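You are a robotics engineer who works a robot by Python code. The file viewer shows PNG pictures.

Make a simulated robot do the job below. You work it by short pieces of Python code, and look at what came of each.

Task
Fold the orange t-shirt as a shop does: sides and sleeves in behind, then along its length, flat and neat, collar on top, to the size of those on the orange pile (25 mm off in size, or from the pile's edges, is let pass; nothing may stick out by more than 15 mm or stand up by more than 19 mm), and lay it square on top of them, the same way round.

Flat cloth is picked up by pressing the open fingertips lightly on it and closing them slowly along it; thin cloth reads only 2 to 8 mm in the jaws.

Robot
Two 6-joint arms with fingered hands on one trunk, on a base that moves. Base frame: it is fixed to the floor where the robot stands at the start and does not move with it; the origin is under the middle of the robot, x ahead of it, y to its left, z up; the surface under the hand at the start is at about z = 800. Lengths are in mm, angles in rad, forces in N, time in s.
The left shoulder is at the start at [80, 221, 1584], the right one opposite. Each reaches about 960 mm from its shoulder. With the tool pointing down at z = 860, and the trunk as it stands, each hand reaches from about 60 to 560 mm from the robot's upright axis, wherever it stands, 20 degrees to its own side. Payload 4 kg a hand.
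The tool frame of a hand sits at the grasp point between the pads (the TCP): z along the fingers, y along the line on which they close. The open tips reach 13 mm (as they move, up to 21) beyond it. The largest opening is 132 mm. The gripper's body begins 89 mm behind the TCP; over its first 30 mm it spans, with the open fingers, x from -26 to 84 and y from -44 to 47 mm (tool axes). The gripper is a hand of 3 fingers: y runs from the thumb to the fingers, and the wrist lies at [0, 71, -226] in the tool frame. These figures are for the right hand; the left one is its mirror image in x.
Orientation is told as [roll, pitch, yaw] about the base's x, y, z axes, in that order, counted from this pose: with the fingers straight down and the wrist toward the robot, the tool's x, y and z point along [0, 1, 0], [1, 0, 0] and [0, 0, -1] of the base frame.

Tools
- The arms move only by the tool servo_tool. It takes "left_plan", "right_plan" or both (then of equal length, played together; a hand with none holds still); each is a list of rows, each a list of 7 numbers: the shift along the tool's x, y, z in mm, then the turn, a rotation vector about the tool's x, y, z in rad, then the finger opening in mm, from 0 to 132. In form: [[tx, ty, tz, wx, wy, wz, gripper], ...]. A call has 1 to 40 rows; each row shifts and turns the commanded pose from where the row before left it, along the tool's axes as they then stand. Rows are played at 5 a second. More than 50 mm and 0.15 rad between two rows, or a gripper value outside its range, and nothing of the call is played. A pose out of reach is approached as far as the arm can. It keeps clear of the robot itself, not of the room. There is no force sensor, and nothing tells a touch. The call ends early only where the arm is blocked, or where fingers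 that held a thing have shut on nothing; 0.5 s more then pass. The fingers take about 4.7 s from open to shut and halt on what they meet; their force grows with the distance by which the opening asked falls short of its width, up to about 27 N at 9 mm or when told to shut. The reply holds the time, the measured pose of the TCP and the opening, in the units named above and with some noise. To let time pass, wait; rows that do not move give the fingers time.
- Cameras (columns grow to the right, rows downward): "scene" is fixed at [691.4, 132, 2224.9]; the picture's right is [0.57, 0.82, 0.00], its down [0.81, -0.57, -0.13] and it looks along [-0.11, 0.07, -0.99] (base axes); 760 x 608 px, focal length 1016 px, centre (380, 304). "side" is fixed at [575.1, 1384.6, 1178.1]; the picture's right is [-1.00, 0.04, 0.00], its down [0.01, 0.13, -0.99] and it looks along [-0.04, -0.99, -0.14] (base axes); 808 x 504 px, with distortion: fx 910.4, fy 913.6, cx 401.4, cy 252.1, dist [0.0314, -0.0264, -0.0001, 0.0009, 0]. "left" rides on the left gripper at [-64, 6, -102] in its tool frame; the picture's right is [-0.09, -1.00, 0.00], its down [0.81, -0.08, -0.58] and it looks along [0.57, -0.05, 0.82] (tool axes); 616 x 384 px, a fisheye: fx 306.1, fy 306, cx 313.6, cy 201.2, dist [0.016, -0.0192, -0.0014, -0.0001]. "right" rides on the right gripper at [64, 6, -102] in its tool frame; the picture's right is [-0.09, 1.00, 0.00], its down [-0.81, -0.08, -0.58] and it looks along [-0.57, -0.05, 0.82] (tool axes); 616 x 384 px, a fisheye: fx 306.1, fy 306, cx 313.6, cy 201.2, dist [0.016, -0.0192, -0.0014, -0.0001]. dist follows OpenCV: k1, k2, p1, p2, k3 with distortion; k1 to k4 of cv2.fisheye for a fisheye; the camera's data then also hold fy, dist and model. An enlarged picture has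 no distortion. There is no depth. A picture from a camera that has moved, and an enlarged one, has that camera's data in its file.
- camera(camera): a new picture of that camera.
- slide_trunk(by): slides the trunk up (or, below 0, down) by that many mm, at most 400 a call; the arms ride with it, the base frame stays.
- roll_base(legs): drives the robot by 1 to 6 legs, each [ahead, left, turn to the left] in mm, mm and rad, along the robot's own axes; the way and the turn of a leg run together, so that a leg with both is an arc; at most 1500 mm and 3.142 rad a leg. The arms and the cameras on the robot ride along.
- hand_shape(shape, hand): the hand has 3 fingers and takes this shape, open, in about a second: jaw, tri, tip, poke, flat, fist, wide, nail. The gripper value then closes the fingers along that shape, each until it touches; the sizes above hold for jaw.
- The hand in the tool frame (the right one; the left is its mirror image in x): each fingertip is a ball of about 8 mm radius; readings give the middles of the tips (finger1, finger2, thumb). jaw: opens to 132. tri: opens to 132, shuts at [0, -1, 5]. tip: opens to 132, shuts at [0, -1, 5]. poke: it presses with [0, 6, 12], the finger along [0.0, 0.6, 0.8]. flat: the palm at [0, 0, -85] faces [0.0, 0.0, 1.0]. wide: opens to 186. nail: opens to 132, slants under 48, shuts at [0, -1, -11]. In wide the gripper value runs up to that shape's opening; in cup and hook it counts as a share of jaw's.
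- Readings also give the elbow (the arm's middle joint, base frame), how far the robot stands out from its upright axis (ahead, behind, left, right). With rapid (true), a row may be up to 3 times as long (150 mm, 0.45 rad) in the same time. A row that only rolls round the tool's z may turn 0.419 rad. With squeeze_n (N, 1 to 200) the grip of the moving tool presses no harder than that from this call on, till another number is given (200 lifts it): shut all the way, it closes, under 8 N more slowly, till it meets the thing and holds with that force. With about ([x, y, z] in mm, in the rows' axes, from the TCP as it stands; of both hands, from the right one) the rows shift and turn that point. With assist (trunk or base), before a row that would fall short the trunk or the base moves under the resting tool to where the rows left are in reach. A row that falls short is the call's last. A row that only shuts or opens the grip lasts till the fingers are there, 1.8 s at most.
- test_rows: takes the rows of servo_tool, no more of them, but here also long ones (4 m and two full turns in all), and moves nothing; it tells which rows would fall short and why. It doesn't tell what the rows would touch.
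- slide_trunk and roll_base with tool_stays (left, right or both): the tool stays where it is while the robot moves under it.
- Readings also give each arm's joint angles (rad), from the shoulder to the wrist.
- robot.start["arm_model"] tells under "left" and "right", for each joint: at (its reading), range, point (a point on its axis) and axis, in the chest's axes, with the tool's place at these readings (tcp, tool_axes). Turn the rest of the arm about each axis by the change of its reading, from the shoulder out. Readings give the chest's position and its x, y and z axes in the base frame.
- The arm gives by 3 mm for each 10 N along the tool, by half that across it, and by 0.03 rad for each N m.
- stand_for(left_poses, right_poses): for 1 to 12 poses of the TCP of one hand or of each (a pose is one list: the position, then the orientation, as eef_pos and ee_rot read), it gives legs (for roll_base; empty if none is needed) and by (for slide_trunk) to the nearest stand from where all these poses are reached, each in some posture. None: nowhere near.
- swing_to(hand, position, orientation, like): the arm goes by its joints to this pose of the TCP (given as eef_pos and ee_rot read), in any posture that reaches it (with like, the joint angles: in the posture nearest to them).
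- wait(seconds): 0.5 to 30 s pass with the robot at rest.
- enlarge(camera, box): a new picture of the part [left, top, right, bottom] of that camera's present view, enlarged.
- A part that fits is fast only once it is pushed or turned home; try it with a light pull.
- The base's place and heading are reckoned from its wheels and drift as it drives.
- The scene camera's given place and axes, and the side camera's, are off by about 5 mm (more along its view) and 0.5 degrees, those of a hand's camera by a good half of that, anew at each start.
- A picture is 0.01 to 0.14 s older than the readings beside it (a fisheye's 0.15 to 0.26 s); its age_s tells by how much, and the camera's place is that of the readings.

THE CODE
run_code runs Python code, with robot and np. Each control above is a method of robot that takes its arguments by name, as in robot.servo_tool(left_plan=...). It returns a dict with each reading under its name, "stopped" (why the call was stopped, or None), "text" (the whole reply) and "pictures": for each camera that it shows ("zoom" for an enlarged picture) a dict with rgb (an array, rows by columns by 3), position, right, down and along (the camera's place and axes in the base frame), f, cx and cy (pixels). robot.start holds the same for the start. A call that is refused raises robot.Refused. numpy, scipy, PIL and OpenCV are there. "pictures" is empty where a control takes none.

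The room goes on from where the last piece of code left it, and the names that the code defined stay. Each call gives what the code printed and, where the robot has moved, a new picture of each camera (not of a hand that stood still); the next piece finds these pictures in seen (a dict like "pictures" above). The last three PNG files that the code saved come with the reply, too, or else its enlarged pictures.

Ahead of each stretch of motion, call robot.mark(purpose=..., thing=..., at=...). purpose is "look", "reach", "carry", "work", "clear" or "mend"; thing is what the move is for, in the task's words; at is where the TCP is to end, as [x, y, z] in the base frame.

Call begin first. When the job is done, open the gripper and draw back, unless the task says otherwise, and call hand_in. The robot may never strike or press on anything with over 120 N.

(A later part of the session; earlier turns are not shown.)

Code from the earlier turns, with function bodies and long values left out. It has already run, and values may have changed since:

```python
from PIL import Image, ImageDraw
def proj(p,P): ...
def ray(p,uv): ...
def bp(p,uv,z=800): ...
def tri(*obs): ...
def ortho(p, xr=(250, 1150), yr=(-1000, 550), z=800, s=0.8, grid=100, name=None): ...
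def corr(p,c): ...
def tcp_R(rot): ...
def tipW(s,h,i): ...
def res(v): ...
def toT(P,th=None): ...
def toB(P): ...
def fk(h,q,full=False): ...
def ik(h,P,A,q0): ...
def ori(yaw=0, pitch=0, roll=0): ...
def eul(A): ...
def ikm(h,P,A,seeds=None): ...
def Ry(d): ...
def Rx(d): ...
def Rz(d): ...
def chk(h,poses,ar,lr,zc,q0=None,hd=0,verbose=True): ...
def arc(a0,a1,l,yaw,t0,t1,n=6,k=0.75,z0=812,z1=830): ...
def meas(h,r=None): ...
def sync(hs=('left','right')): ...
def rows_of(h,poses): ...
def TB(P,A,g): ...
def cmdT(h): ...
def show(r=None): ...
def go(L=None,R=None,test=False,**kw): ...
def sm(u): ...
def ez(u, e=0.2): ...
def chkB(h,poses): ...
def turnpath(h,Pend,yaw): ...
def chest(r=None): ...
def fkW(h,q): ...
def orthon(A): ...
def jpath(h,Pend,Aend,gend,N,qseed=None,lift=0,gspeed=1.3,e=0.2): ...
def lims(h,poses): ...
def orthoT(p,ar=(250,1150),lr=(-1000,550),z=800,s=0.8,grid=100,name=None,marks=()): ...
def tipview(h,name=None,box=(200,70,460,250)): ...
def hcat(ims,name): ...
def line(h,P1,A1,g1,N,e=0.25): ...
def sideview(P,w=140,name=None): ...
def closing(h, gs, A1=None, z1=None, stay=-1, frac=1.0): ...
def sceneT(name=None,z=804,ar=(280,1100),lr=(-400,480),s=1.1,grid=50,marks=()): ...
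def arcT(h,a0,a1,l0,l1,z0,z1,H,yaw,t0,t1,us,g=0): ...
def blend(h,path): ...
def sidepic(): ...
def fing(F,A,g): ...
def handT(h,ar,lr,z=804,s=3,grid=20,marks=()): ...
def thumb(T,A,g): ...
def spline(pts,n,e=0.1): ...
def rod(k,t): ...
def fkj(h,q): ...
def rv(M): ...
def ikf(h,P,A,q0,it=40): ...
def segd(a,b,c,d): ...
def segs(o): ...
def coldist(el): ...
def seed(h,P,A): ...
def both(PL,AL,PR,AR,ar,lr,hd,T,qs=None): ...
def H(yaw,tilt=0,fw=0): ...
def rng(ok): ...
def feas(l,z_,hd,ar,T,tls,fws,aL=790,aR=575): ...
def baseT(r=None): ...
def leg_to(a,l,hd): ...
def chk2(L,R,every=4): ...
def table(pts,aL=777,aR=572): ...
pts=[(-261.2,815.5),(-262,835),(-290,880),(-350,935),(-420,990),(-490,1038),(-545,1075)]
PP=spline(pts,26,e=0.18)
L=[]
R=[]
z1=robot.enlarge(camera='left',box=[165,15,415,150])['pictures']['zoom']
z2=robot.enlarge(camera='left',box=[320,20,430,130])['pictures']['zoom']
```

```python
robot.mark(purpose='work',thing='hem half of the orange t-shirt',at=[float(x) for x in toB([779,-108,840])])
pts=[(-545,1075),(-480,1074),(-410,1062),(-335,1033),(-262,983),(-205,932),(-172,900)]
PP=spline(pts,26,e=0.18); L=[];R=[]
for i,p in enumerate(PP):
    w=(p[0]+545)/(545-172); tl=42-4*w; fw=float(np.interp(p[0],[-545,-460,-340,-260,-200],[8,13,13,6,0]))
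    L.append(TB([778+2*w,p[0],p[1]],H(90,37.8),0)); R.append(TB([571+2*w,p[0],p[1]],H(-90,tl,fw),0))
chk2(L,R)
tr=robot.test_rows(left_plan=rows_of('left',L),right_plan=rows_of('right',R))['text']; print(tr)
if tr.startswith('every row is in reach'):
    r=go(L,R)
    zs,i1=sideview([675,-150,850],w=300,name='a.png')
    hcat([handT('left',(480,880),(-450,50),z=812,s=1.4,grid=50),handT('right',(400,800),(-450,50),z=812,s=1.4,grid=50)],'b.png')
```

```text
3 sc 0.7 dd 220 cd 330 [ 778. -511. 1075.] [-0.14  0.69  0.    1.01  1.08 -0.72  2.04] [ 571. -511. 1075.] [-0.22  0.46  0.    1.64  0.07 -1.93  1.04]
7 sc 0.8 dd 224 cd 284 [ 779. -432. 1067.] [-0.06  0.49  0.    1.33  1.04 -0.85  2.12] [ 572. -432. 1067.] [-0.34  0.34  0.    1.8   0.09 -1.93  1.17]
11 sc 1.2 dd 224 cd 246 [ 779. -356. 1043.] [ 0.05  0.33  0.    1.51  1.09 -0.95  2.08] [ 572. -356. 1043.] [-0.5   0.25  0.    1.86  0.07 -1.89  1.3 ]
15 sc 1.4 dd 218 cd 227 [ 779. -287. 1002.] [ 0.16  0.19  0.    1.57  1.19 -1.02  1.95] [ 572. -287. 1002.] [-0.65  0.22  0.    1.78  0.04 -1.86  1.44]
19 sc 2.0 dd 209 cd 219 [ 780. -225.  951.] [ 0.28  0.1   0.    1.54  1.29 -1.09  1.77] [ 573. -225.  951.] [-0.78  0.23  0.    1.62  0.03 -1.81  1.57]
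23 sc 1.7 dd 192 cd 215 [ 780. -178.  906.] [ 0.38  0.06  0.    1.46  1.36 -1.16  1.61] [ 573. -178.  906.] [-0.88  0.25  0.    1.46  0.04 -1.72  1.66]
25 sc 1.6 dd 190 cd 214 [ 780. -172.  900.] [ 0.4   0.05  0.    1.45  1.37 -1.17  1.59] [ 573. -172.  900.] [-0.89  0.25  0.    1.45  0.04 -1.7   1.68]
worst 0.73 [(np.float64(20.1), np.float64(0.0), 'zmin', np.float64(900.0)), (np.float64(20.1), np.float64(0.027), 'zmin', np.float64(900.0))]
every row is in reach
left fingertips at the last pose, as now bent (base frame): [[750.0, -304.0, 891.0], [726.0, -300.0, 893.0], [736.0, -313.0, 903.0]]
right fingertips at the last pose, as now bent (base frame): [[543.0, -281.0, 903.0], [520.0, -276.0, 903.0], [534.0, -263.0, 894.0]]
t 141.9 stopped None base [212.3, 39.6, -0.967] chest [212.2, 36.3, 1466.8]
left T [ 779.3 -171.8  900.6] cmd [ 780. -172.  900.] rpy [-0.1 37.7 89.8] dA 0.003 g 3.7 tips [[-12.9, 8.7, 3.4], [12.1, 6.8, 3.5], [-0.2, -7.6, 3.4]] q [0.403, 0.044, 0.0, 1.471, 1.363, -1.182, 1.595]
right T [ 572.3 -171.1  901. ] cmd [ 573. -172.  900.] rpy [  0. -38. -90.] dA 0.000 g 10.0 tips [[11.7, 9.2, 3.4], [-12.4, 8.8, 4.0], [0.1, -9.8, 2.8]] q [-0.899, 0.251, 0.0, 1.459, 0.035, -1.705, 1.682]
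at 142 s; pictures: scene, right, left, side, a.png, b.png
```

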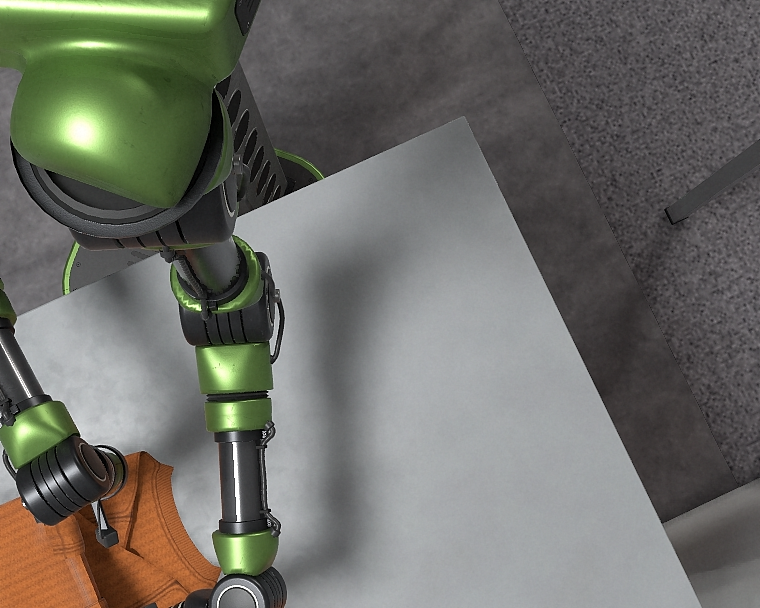

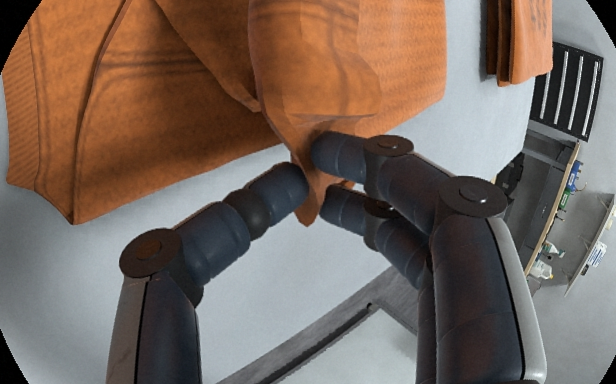

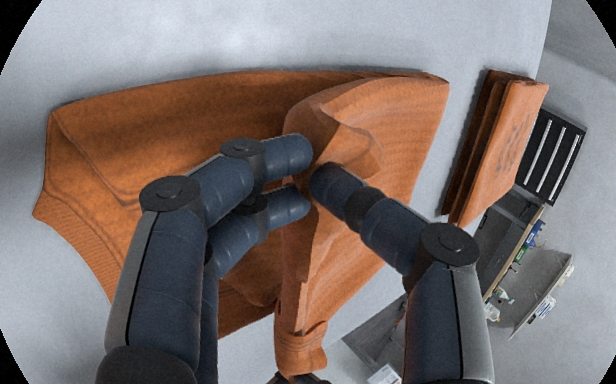

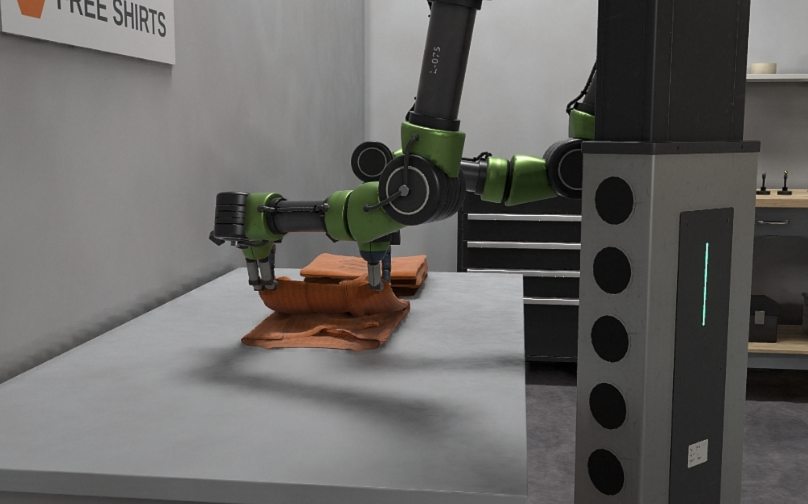

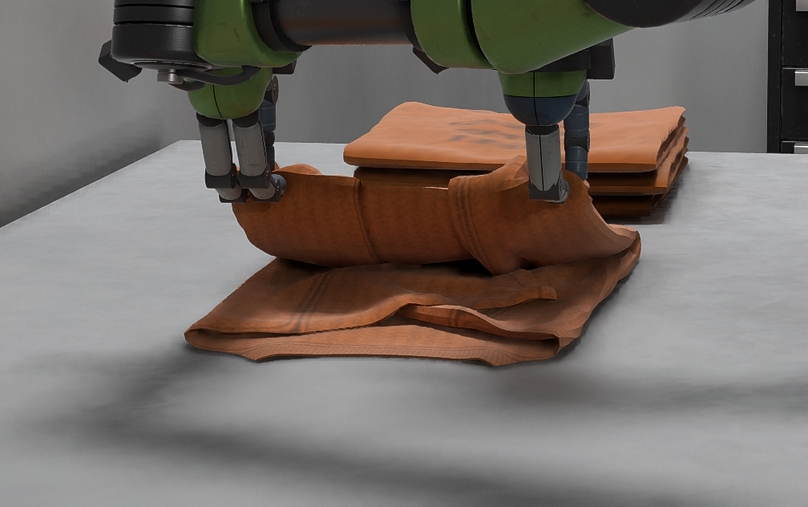

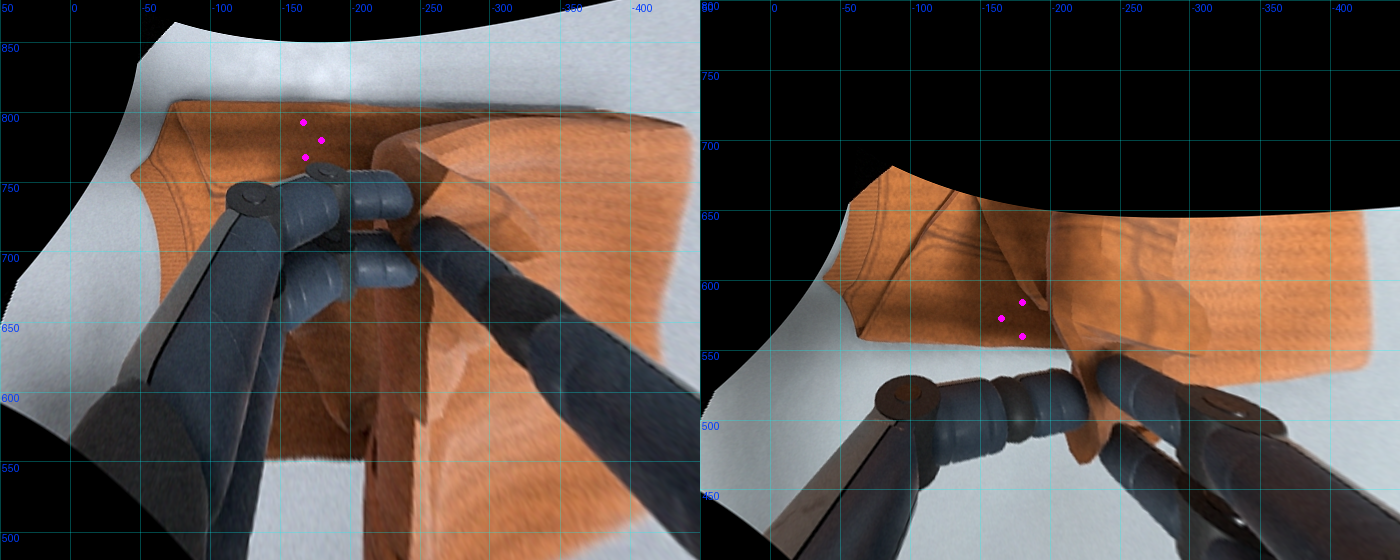

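```python
L=line('left',[787,-124,848],H(91,38),0,8); R=line('right',[580,-118,848],H(-89,36),0,8)
chk2(L,R)
tr=robot.test_rows(left_plan=rows_of('left',L),right_plan=rows_of('right',R))['text']; print(tr[:200])
if tr.startswith('every row is in reach'):
    r=go(L,R)
    zs,i1=sideview([675,-120,830],w=240,name='a.png')
    hcat([handT('left',(480,880),(-450,50),z=826,s=1.4,grid=50),handT('right',(400,800),(-450,50),z=826,s=1.4,grid=50)],'b.png')
```

```text
3 sc 1.1 dd 178 cd 213 [ 784. -148.  874.] [ 0.46  0.05  0.    1.37  1.4  -1.21  1.5 ] [ 576. -145.  874.] [-0.94  0.28  0.    1.34  0.05 -1.62  1.71]
7 sc 0.7 dd 167 cd 214 [ 787. -124.  848.] [ 0.52  0.06  0.    1.28  1.42 -1.25  1.41] [ 580. -118.  848.] [-0.98  0.31  0.    1.23  0.07 -1.54  1.75]
worst 0.67 [(np.float64(11.9), np.float64(0.003), 'zmin', np.float64(848.0)), (np.float64(12.5), np.float64(0.007), 'zmin', np.float64(848.0))]
every row is in reach
left fingertips at the last pose, as now bent (base frame): [[765.0, -257.0, 840.0], [741.0, -255.0, 841.0], [751.0, -267.0, 851.0]]
right fingertips at the last pose, as now ben
t 144.1 stopped None base [212.3, 39.6, -0.967] chest [212.2, 36.5, 1466.8]
left T [ 786.4 -124.   848.7] cmd [ 787. -124.  848.] rpy [ 0.7 37.8 91.2] dA 0.003 g 3.7 tips [[-11.7, 8.3, 5.3], [12.1, 6.8, 3.5], [-0.2, -7.6, 3.4]] q [0.524, 0.052, 0.0, 1.306, 1.412, -1.258, 1.421]
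right T [ 578.8 -117.5  849. ] cmd [ 580. -118.  848.] rpy [ -0.7 -35.9 -88.8] dA 0.002 g 10.0 tips [[11.7, 9.2, 3.4], [-12.4, 8.8, 4.0], [0.1, -9.8, 2.8]] q [-0.99, 0.302, 0.0, 1.246, 0.07, -1.541, 1.754]
at 144 s; pictures: scene, right, left, side, a.png, b.png
```

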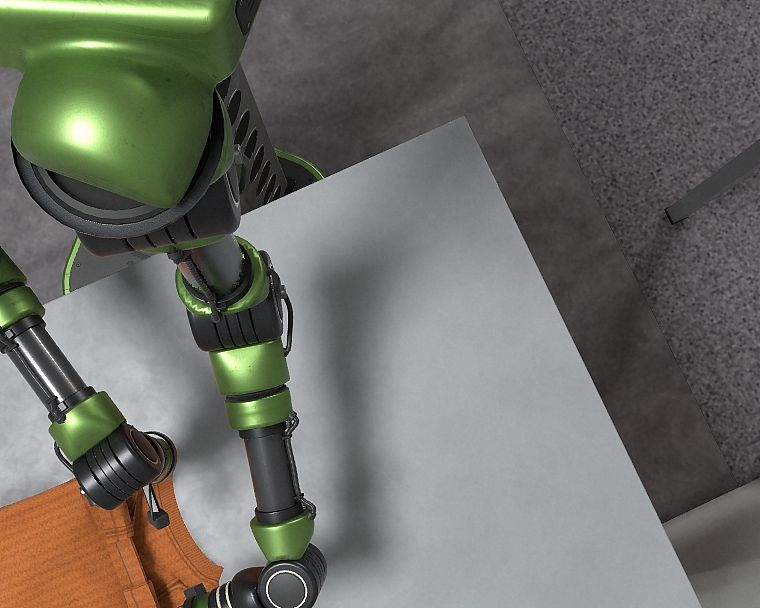

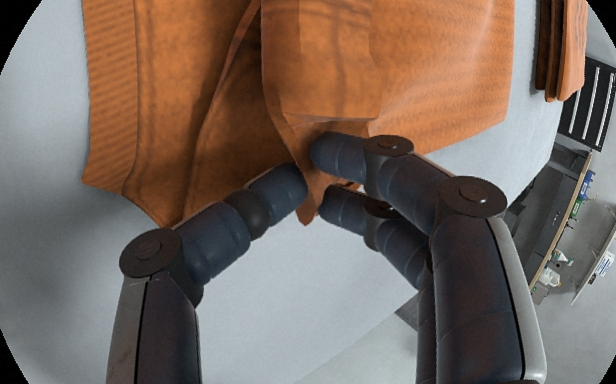

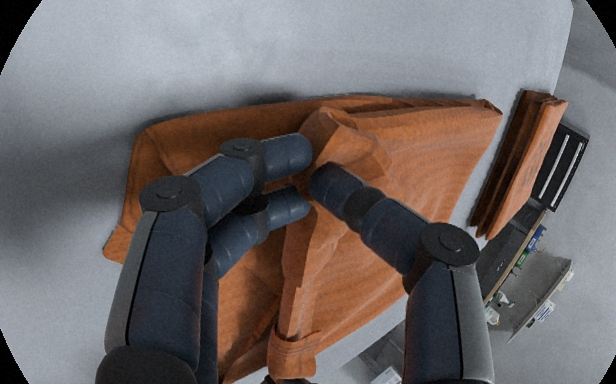

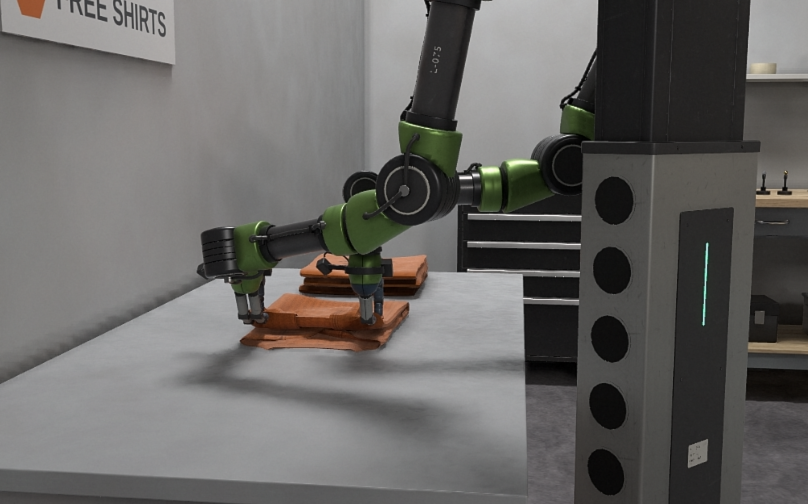

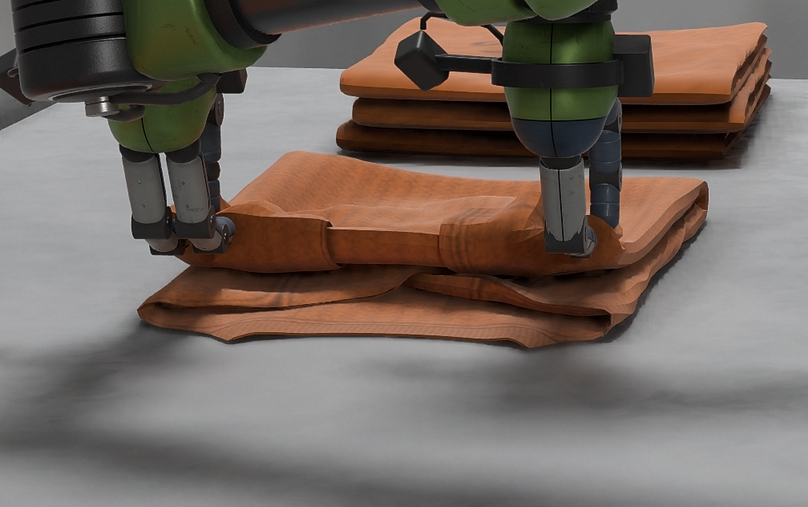

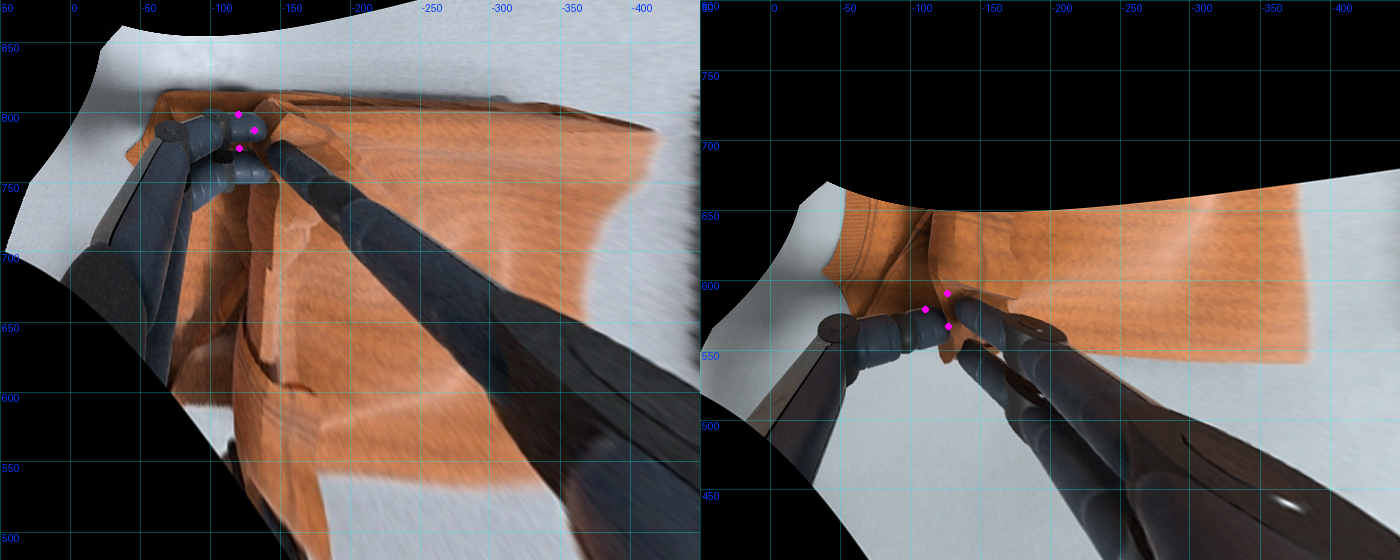

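```python
robot.mark(purpose='clear',thing='hem of the orange t-shirt',at=[float(x) for x in toB([780,-125,862])])
gs=[6,11,16,22,27,33,38,44,49,55,60,66,71,76,80]
L=[];R=[]
for i,g in enumerate(gs):
    w=float(sm((i+1)/len(gs))); z_=848+16*float(sm((i+1)/9)); dl=6*np.sin(np.pi*w)-4*w
    L.append(TB([787-10*w,-124+dl,z_],H(91,38-44*w),g)); R.append(TB([580+6*w,-118+dl,z_],H(-89,36-42*w),g))
chk2(L,R)
r=go(L,R)
zs,i1=sideview([675,-120,830],w=200,name='a.png')
hcat([handT('left',(520,860),(-260,20),z=835,s=2,grid=20),handT('right',(460,800),(-260,20),z=835,s=2,grid=20)],'b.png')
```

```text
3 sc 1.2 dd 180 cd 213 [ 785. -122.  855.] [ 0.47  0.04  0.    1.4   1.25 -1.22  1.57] [ 581. -116.  855.] [-0.93  0.29  0.    1.29  0.2  -1.57  1.7 ]
7 sc 1.7 dd 193 cd 220 [ 782. -120.  863.] [ 0.35  0.06  0.    1.53  0.88 -1.22  1.88] [ 583. -114.  863.] [-0.8   0.28  0.    1.34  0.48 -1.63  1.59]
11 sc 1.7 dd 193 cd 243 [ 778. -126.  864.] [ 0.22  0.14  0.    1.51  0.57 -1.28  2.1 ] [ 585. -120.  864.] [-0.67  0.3   0.    1.28  0.72 -1.67  1.47]
14 sc 1.6 dd 191 cd 252 [ 777. -128.  864.] [ 0.18  0.16  0.    1.49  0.48 -1.31  2.16] [ 586. -122.  864.] [-0.63  0.31  0.    1.24  0.8  -1.69  1.44]
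worst 0.71 [(np.float64(2.9), np.float64(0.077), 'zmin', np.float64(849.0)), (np.float64(2.8), np.float64(0.073), 'zmin', np.float64(849.0))]
t 148.1 stopped None base [212.3, 39.6, -0.967] chest [212.3, 35.7, 1466.8]
left T [ 776.2 -127.9  865. ] cmd [ 777. -128.  864.] rpy [-0.2 -6.  90.9] dA 0.002 g 81.0 tips [[-12.2, 46.8, 5.9], [11.8, 46.7, 6.1], [0.3, -49.2, 4.4]] q [0.18, 0.154, 0.0, 1.517, 0.483, -1.319, 2.159]
right T [ 585.3 -121.   865.1] cmd [ 586. -122.  864.] rpy [  0.   6. -89.] dA 0.002 g 80.3 tips [[12.0, 48.0, 5.0], [-12.3, 47.8, 4.1], [0.5, -49.1, 4.2]] q [-0.637, 0.307, 0.0, 1.264, 0.796, -1.693, 1.449]
at 148 s; pictures: scene, right, left, side, a.png, b.png
```

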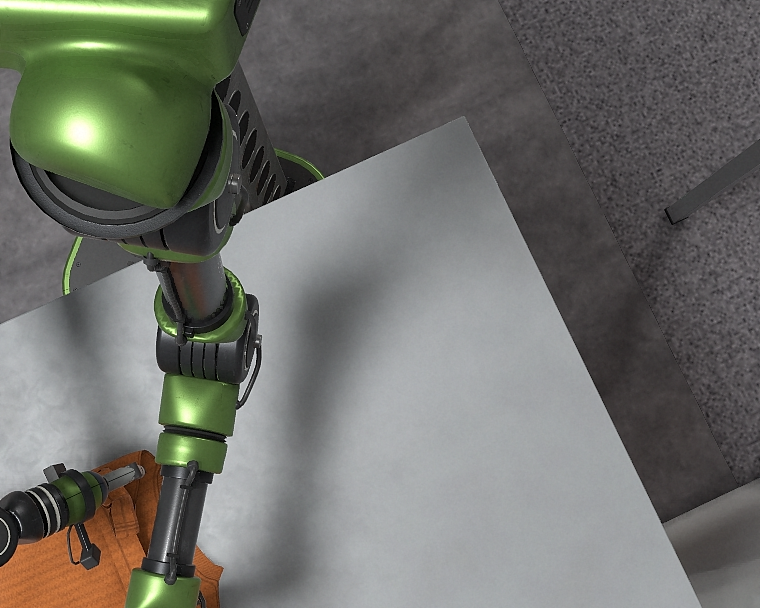

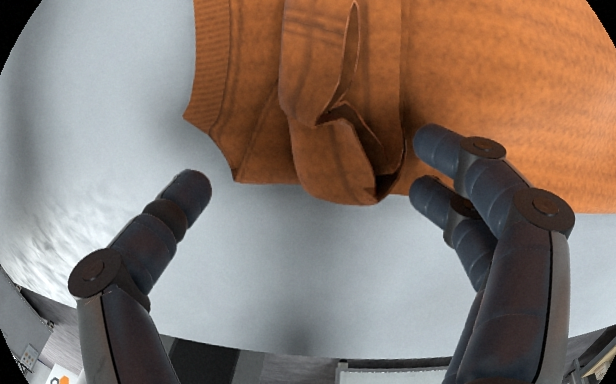

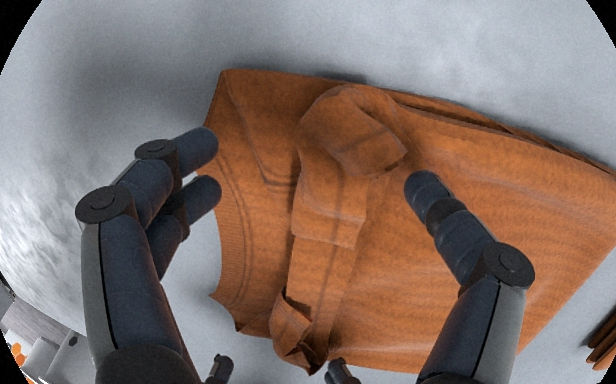

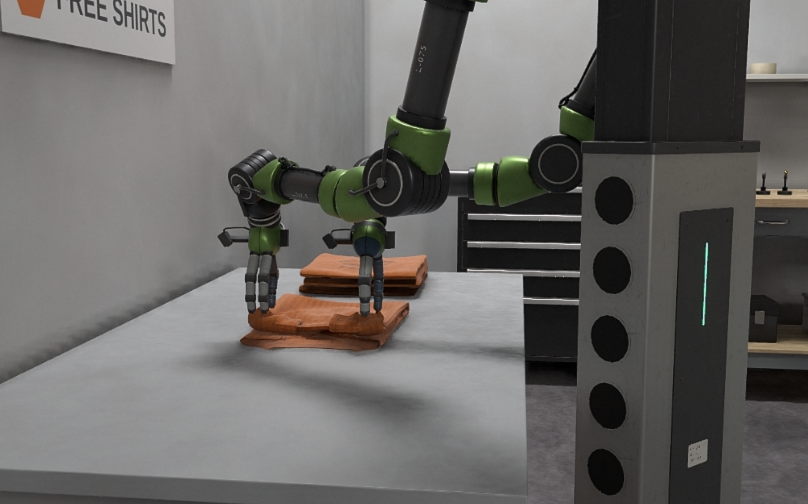

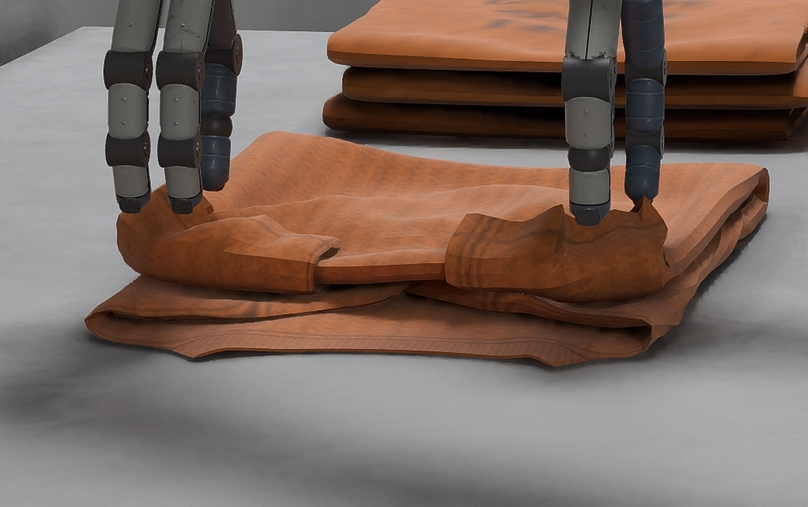

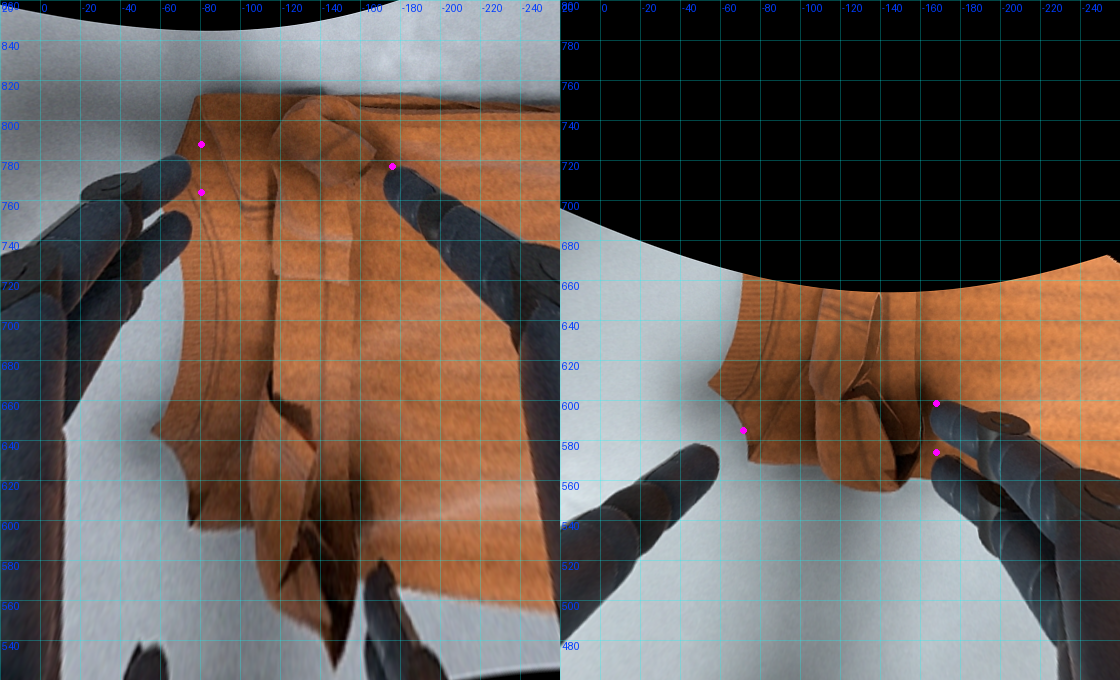

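```python
def ticks(zs,im,pts,zz=(810,820,830,840,850)):
    d_=ImageDraw.Draw(im)
    for (a_,l_) in pts:
        for z_ in zz:
            u=proj(zs,toB(np.array([a_,l_,z_],float))); d_.ellipse([u[0]-2,u[1]-2,u[0]+2,u[1]+2],fill=(0,255,255)); d_.text((u[0]+4,u[1]-5),str(z_),fill=(0,255,255))
    return im
zs,i1=sideview([600,-150,830],w=134); zs2,i2=sideview([760,-150,830],w=134)
hcat([ticks(zs2,i2,[(798,-165),(715,-112)]),ticks(zs,i1,[(545,-165),(640,-102)])],'a.png')
z1=robot.enlarge(camera='left',box=[260,60,450,260])['pictures']['zoom']; z2=robot.enlarge(camera='right',box=[260,40,460,230])['pictures']['zoom']
hcat([Image.fromarray(z1['rgb']),Image.fromarray(z2['rgb'])],'b.png')
z3=robot.enlarge(camera='left',box=[250,270,380,384])['pictures']['zoom']; Image.fromarray(z3['rgb']).save('c.png')
```

```text
at 148 s; pictures: a.png, b.png, c.png
```

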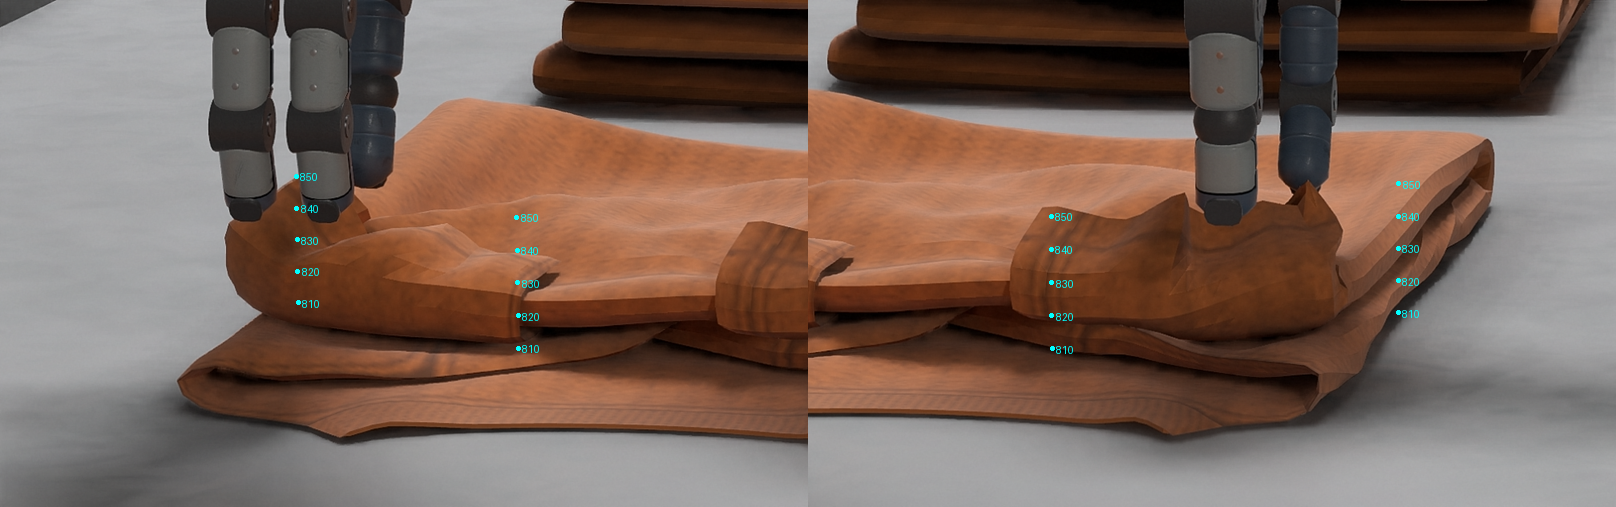

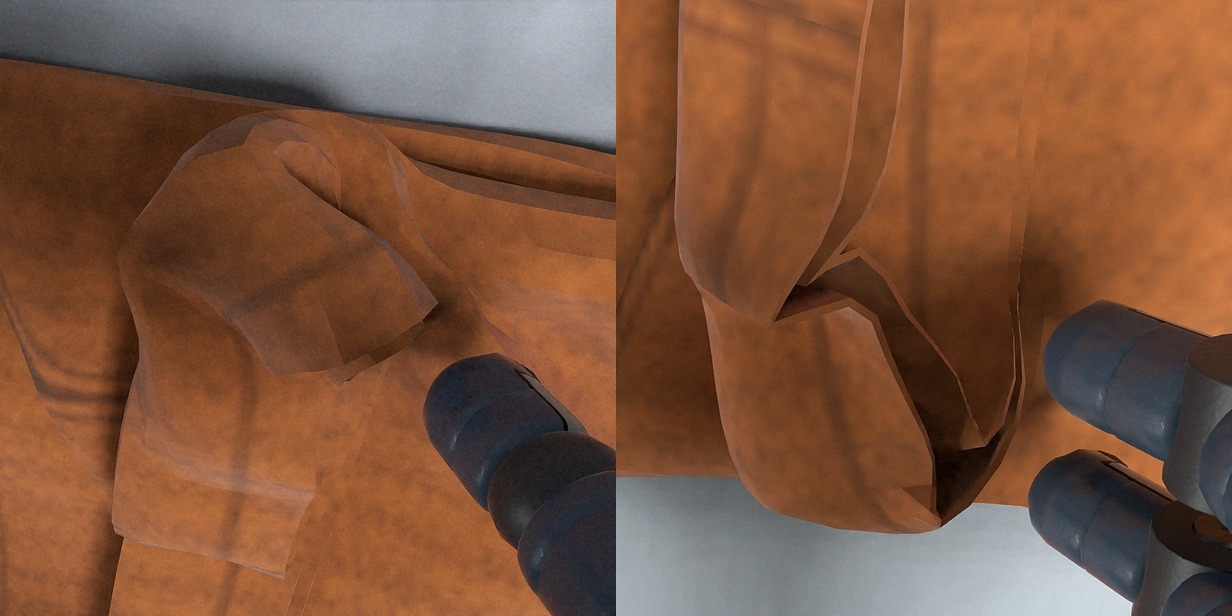

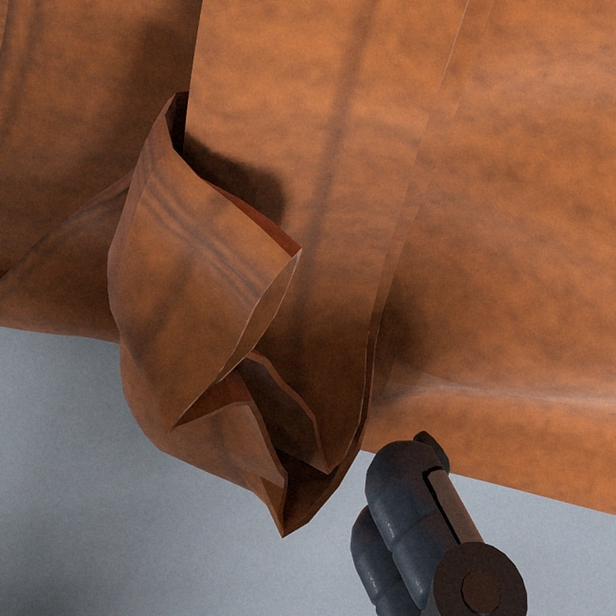

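```python
robot.mark(purpose='work',thing='curled hem of the orange t-shirt',at=[float(x) for x in toB([782,0,865])])
AL=H(91,-12); AR=H(-89,-12)
ptsL=[(777,-177,856),(780,-186,843),(782,-184,829),(783,-170,826),(783,-140,826),(783,-115,831),(783,-90,833),(783,-68,829),(783,-52,829),(783,-42,840),(783,-40,858)]
ptsR=[(585,-169,856),(579,-179,844),(575,-178,831),(574,-164,828),(574,-134,828),(574,-109,832),(574,-84,833),(574,-62,829),(574,-46,829),(574,-36,840),(574,-34,858)]
n=24; L=[];R=[]
for i,(pl_,pr_) in enumerate(zip(spline(ptsL,n),spline(ptsR,n))):
    tl=-6-6*min(1,(i+1)/4); AL=H(91,tl); AR=H(-89,tl)
    L.append(TB(thumb(pl_,AL,80),AL,80)); R.append(TB(fing(pr_,AR,80),AR,80))
chk2(L,R)
tr=robot.test_rows(left_plan=rows_of('left',L),right_plan=rows_of('right',R))['text']; print(tr[:300])
if tr.startswith('every row is in reach'):
    r=go(L,R)
    zs,i1=sideview([675,-120,830],w=200,name='a.png')
    hcat([handT('left',(520,860),(-260,20),z=825,s=2,grid=20),handT('right',(460,800),(-260,20),z=825,s=2,grid=20)],'b.png')
```

```text
3 sc 2.2 dd 205 cd 261 [ 781. -139.  847.] [ 0.12  0.24  0.    1.36  0.38 -1.29  2.21] [ 575. -134.  850.] [-0.56  0.32  0.    1.17  0.88 -1.71  1.34]
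7 sc 2.3 dd 208 cd 248 [ 782. -105.  840.] [ 0.18  0.18  0.    1.41  0.4  -1.31  2.15] [ 573. -100.  842.] [-0.62  0.29  0.    1.18  0.89 -1.65  1.38]
11 sc 2.0 dd 199 cd 237 [782. -70. 845.] [ 0.25  0.13  0.    1.49  0.42 -1.36  2.1 ] [573. -65. 847.] [-0.7   0.27  0.    1.22  0.9  -1.61  1.44]
15 sc 1.6 dd 190 cd 225 [782. -34. 846.] [ 0.32  0.08  0.    1.55  0.43 -1.41  2.03] [573. -29. 846.] [-0.77  0.27  0.    1.22  0.91 -1.55  1.49]
19 sc 1.1 dd 179 cd 211 [782.   1. 848.] [ 0.4   0.04  0.    1.61  0.45 -1.45  1.97] [573.   6. 848.] [-0.85  0.27  0.    1.23  0.91 -1.5   1.54]
23 sc 0.8 dd 169 cd 209 [782.   7. 872.] [ 0.41  0.03  0.    1.68  0.45 -1.52  1.99] [573.  12. 873.] [-0.86  0.26  0.    1.31  0.91 -1.53  1.6 ]
worst 0.76 [(np.float64(9.7), np.float64(0.026), 'zmin', np.float64(840.0)), (np.float64(9.8), np.float64(0.026), 'zmin', np.float64(842.0))]
every row is in reach
left fingertips at the last pose, as now bent (base frame): [[790.0, -85.0, 877.0], [766.0, -81.0, 877.0], [763.0, -176.0, 858.0]]
right fingertips at the last pose, as now bent (base frame): [[571.0, -136.0, 859.0], [547.0, -132.0, 858.0], [574.0, -40.0, 880.0]]
t 153.3 stopped None base [212.3, 39.6, -0.967] chest [212.3, 36.6, 1466.8]
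left T [781.2   7.2 873. ] cmd [782.1   7.1 872.1] rpy [ -0.4 -11.9  91.1] dA 0.004 g 80.7 tips [[-12.2, 46.8, 5.9], [11.8, 46.7, 6.1], [-0.1, -48.4, 5.0]] q [0.421, 0.024, 0.0, 1.705, 0.449, -1.527, 1.984]
right T [572.9  12.7 873.7] cmd [573.2  11.9 872.9] rpy [  0.2  12.  -89. ] dA 0.001 g 80.7 tips [[12.0, 48.0, 5.0], [-12.3, 47.8, 4.1], [0.5, -49.1, 4.2]] q [-0.866, 0.257, 0.0, 1.328, 0.906, -1.531, 1.613]
at 154 s; pictures: scene, right, left, side, a.png, b.png
```

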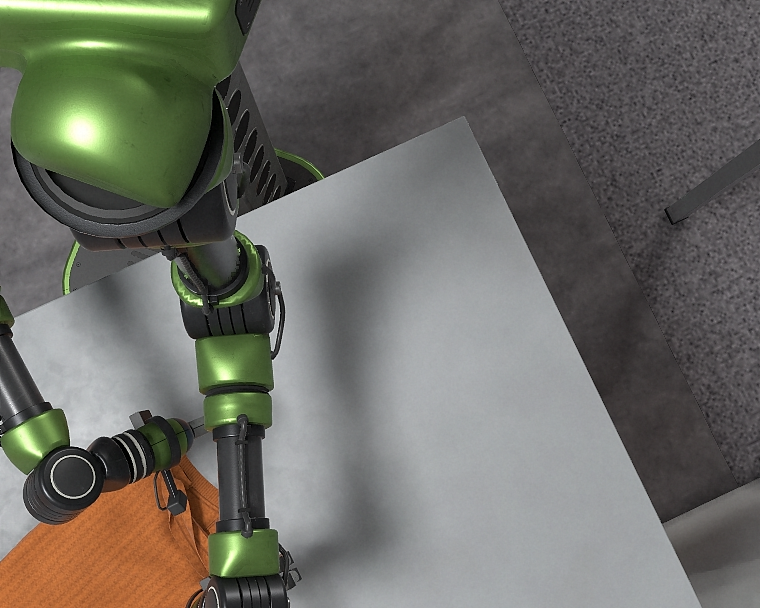

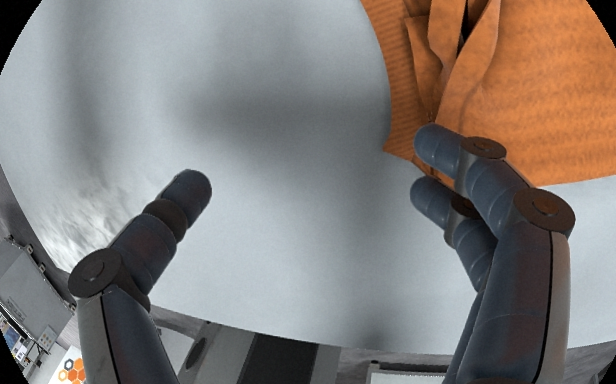

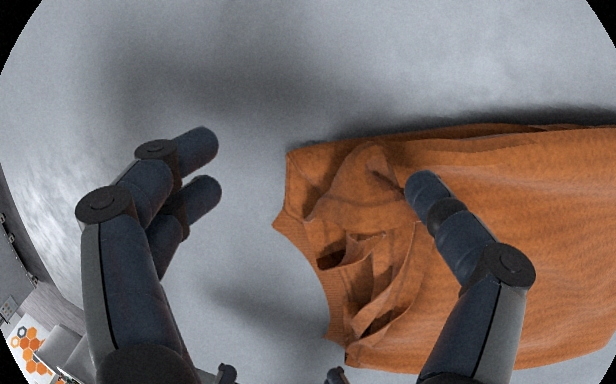

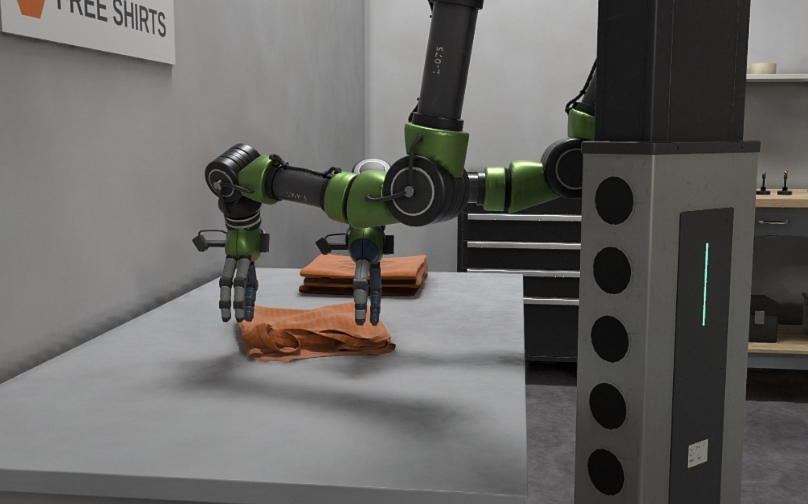

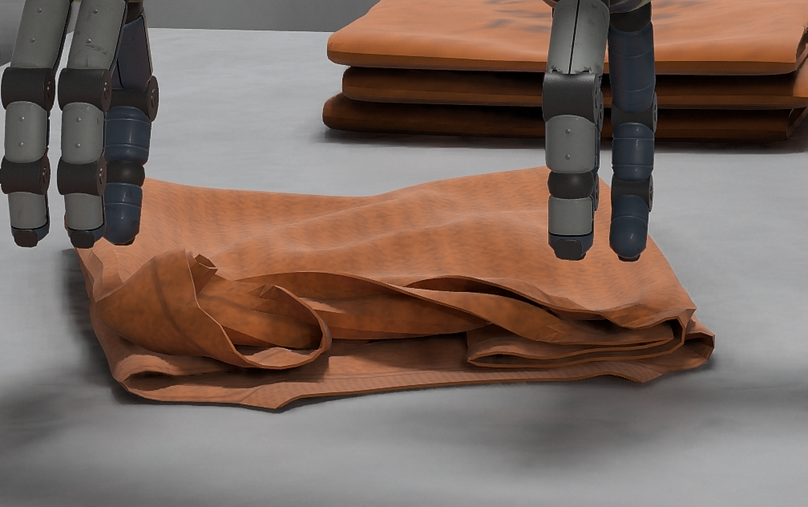

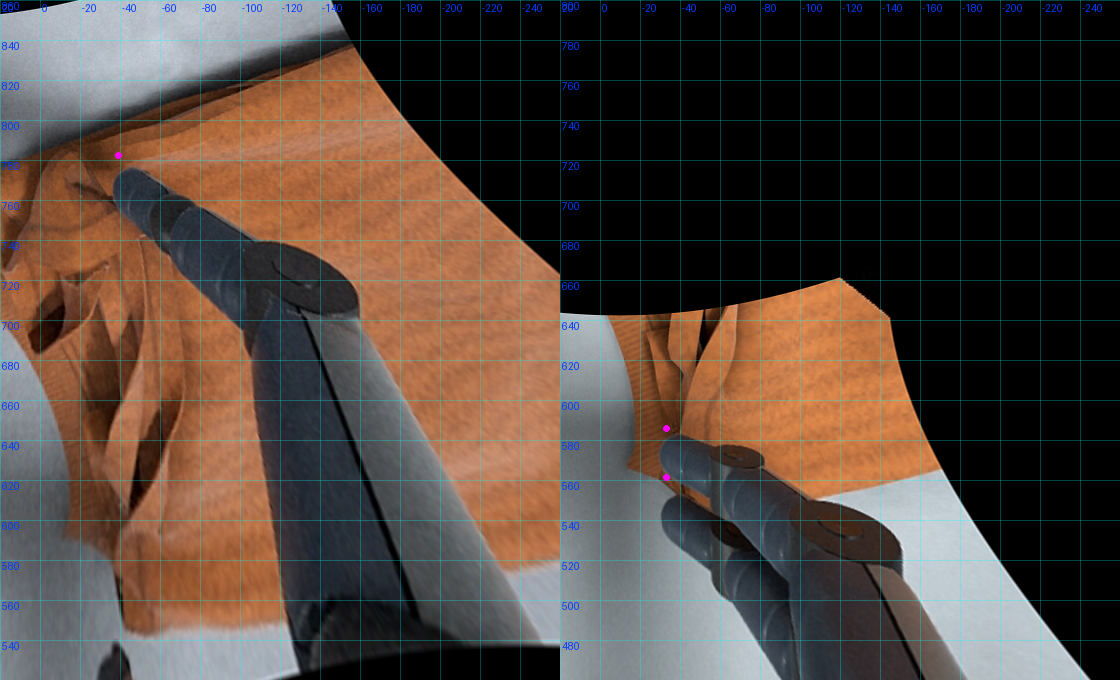

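```python
show()
z1=robot.enlarge(camera='left',box=[265,125,460,375])['pictures']['zoom']; z2=robot.enlarge(camera='right',box=[360,0,540,200])['pictures']['zoom']
hcat([Image.fromarray(z1['rgb']),Image.fromarray(z2['rgb'])],'a.png')
zs,i1=sideview([730,-10,825],w=134); zs2,i2=sideview([600,-30,825],w=134); hcat([i1,i2],'b.png')
hcat([sceneT(ar=(450,950),lr=(-380,120),s=1.4,z=820),handT('left',(450,950),(-380,120),z=820,s=1.4,grid=50)],'c.png')
```

```text
t 153.3 stopped None base [212.3, 39.6, -0.967] chest [212.3, 36.6, 1466.8]
left T [781.2   7.2 873. ] cmd [782.1   7.1 872.1] rpy [ -0.4 -11.9  91.1] dA 0.004 g 80.7 tips [[-12.2, 46.8, 5.9], [11.8, 46.7, 6.1], [-0.1, -48.4, 5.0]] q [0.421, 0.024, 0.0, 1.705, 0.449, -1.527, 1.984]
right T [572.9  12.7 873.7] cmd [573.2  11.9 872.9] rpy [  0.2  12.  -89. ] dA 0.001 g 80.7 tips [[12.0, 48.0, 5.0], [-12.3, 47.8, 4.1], [0.5, -49.1, 4.2]] q [-0.866, 0.257, 0.0, 1.328, 0.906, -1.531, 1.613]
at 154 s; pictures: a.png, b.png, c.png
```

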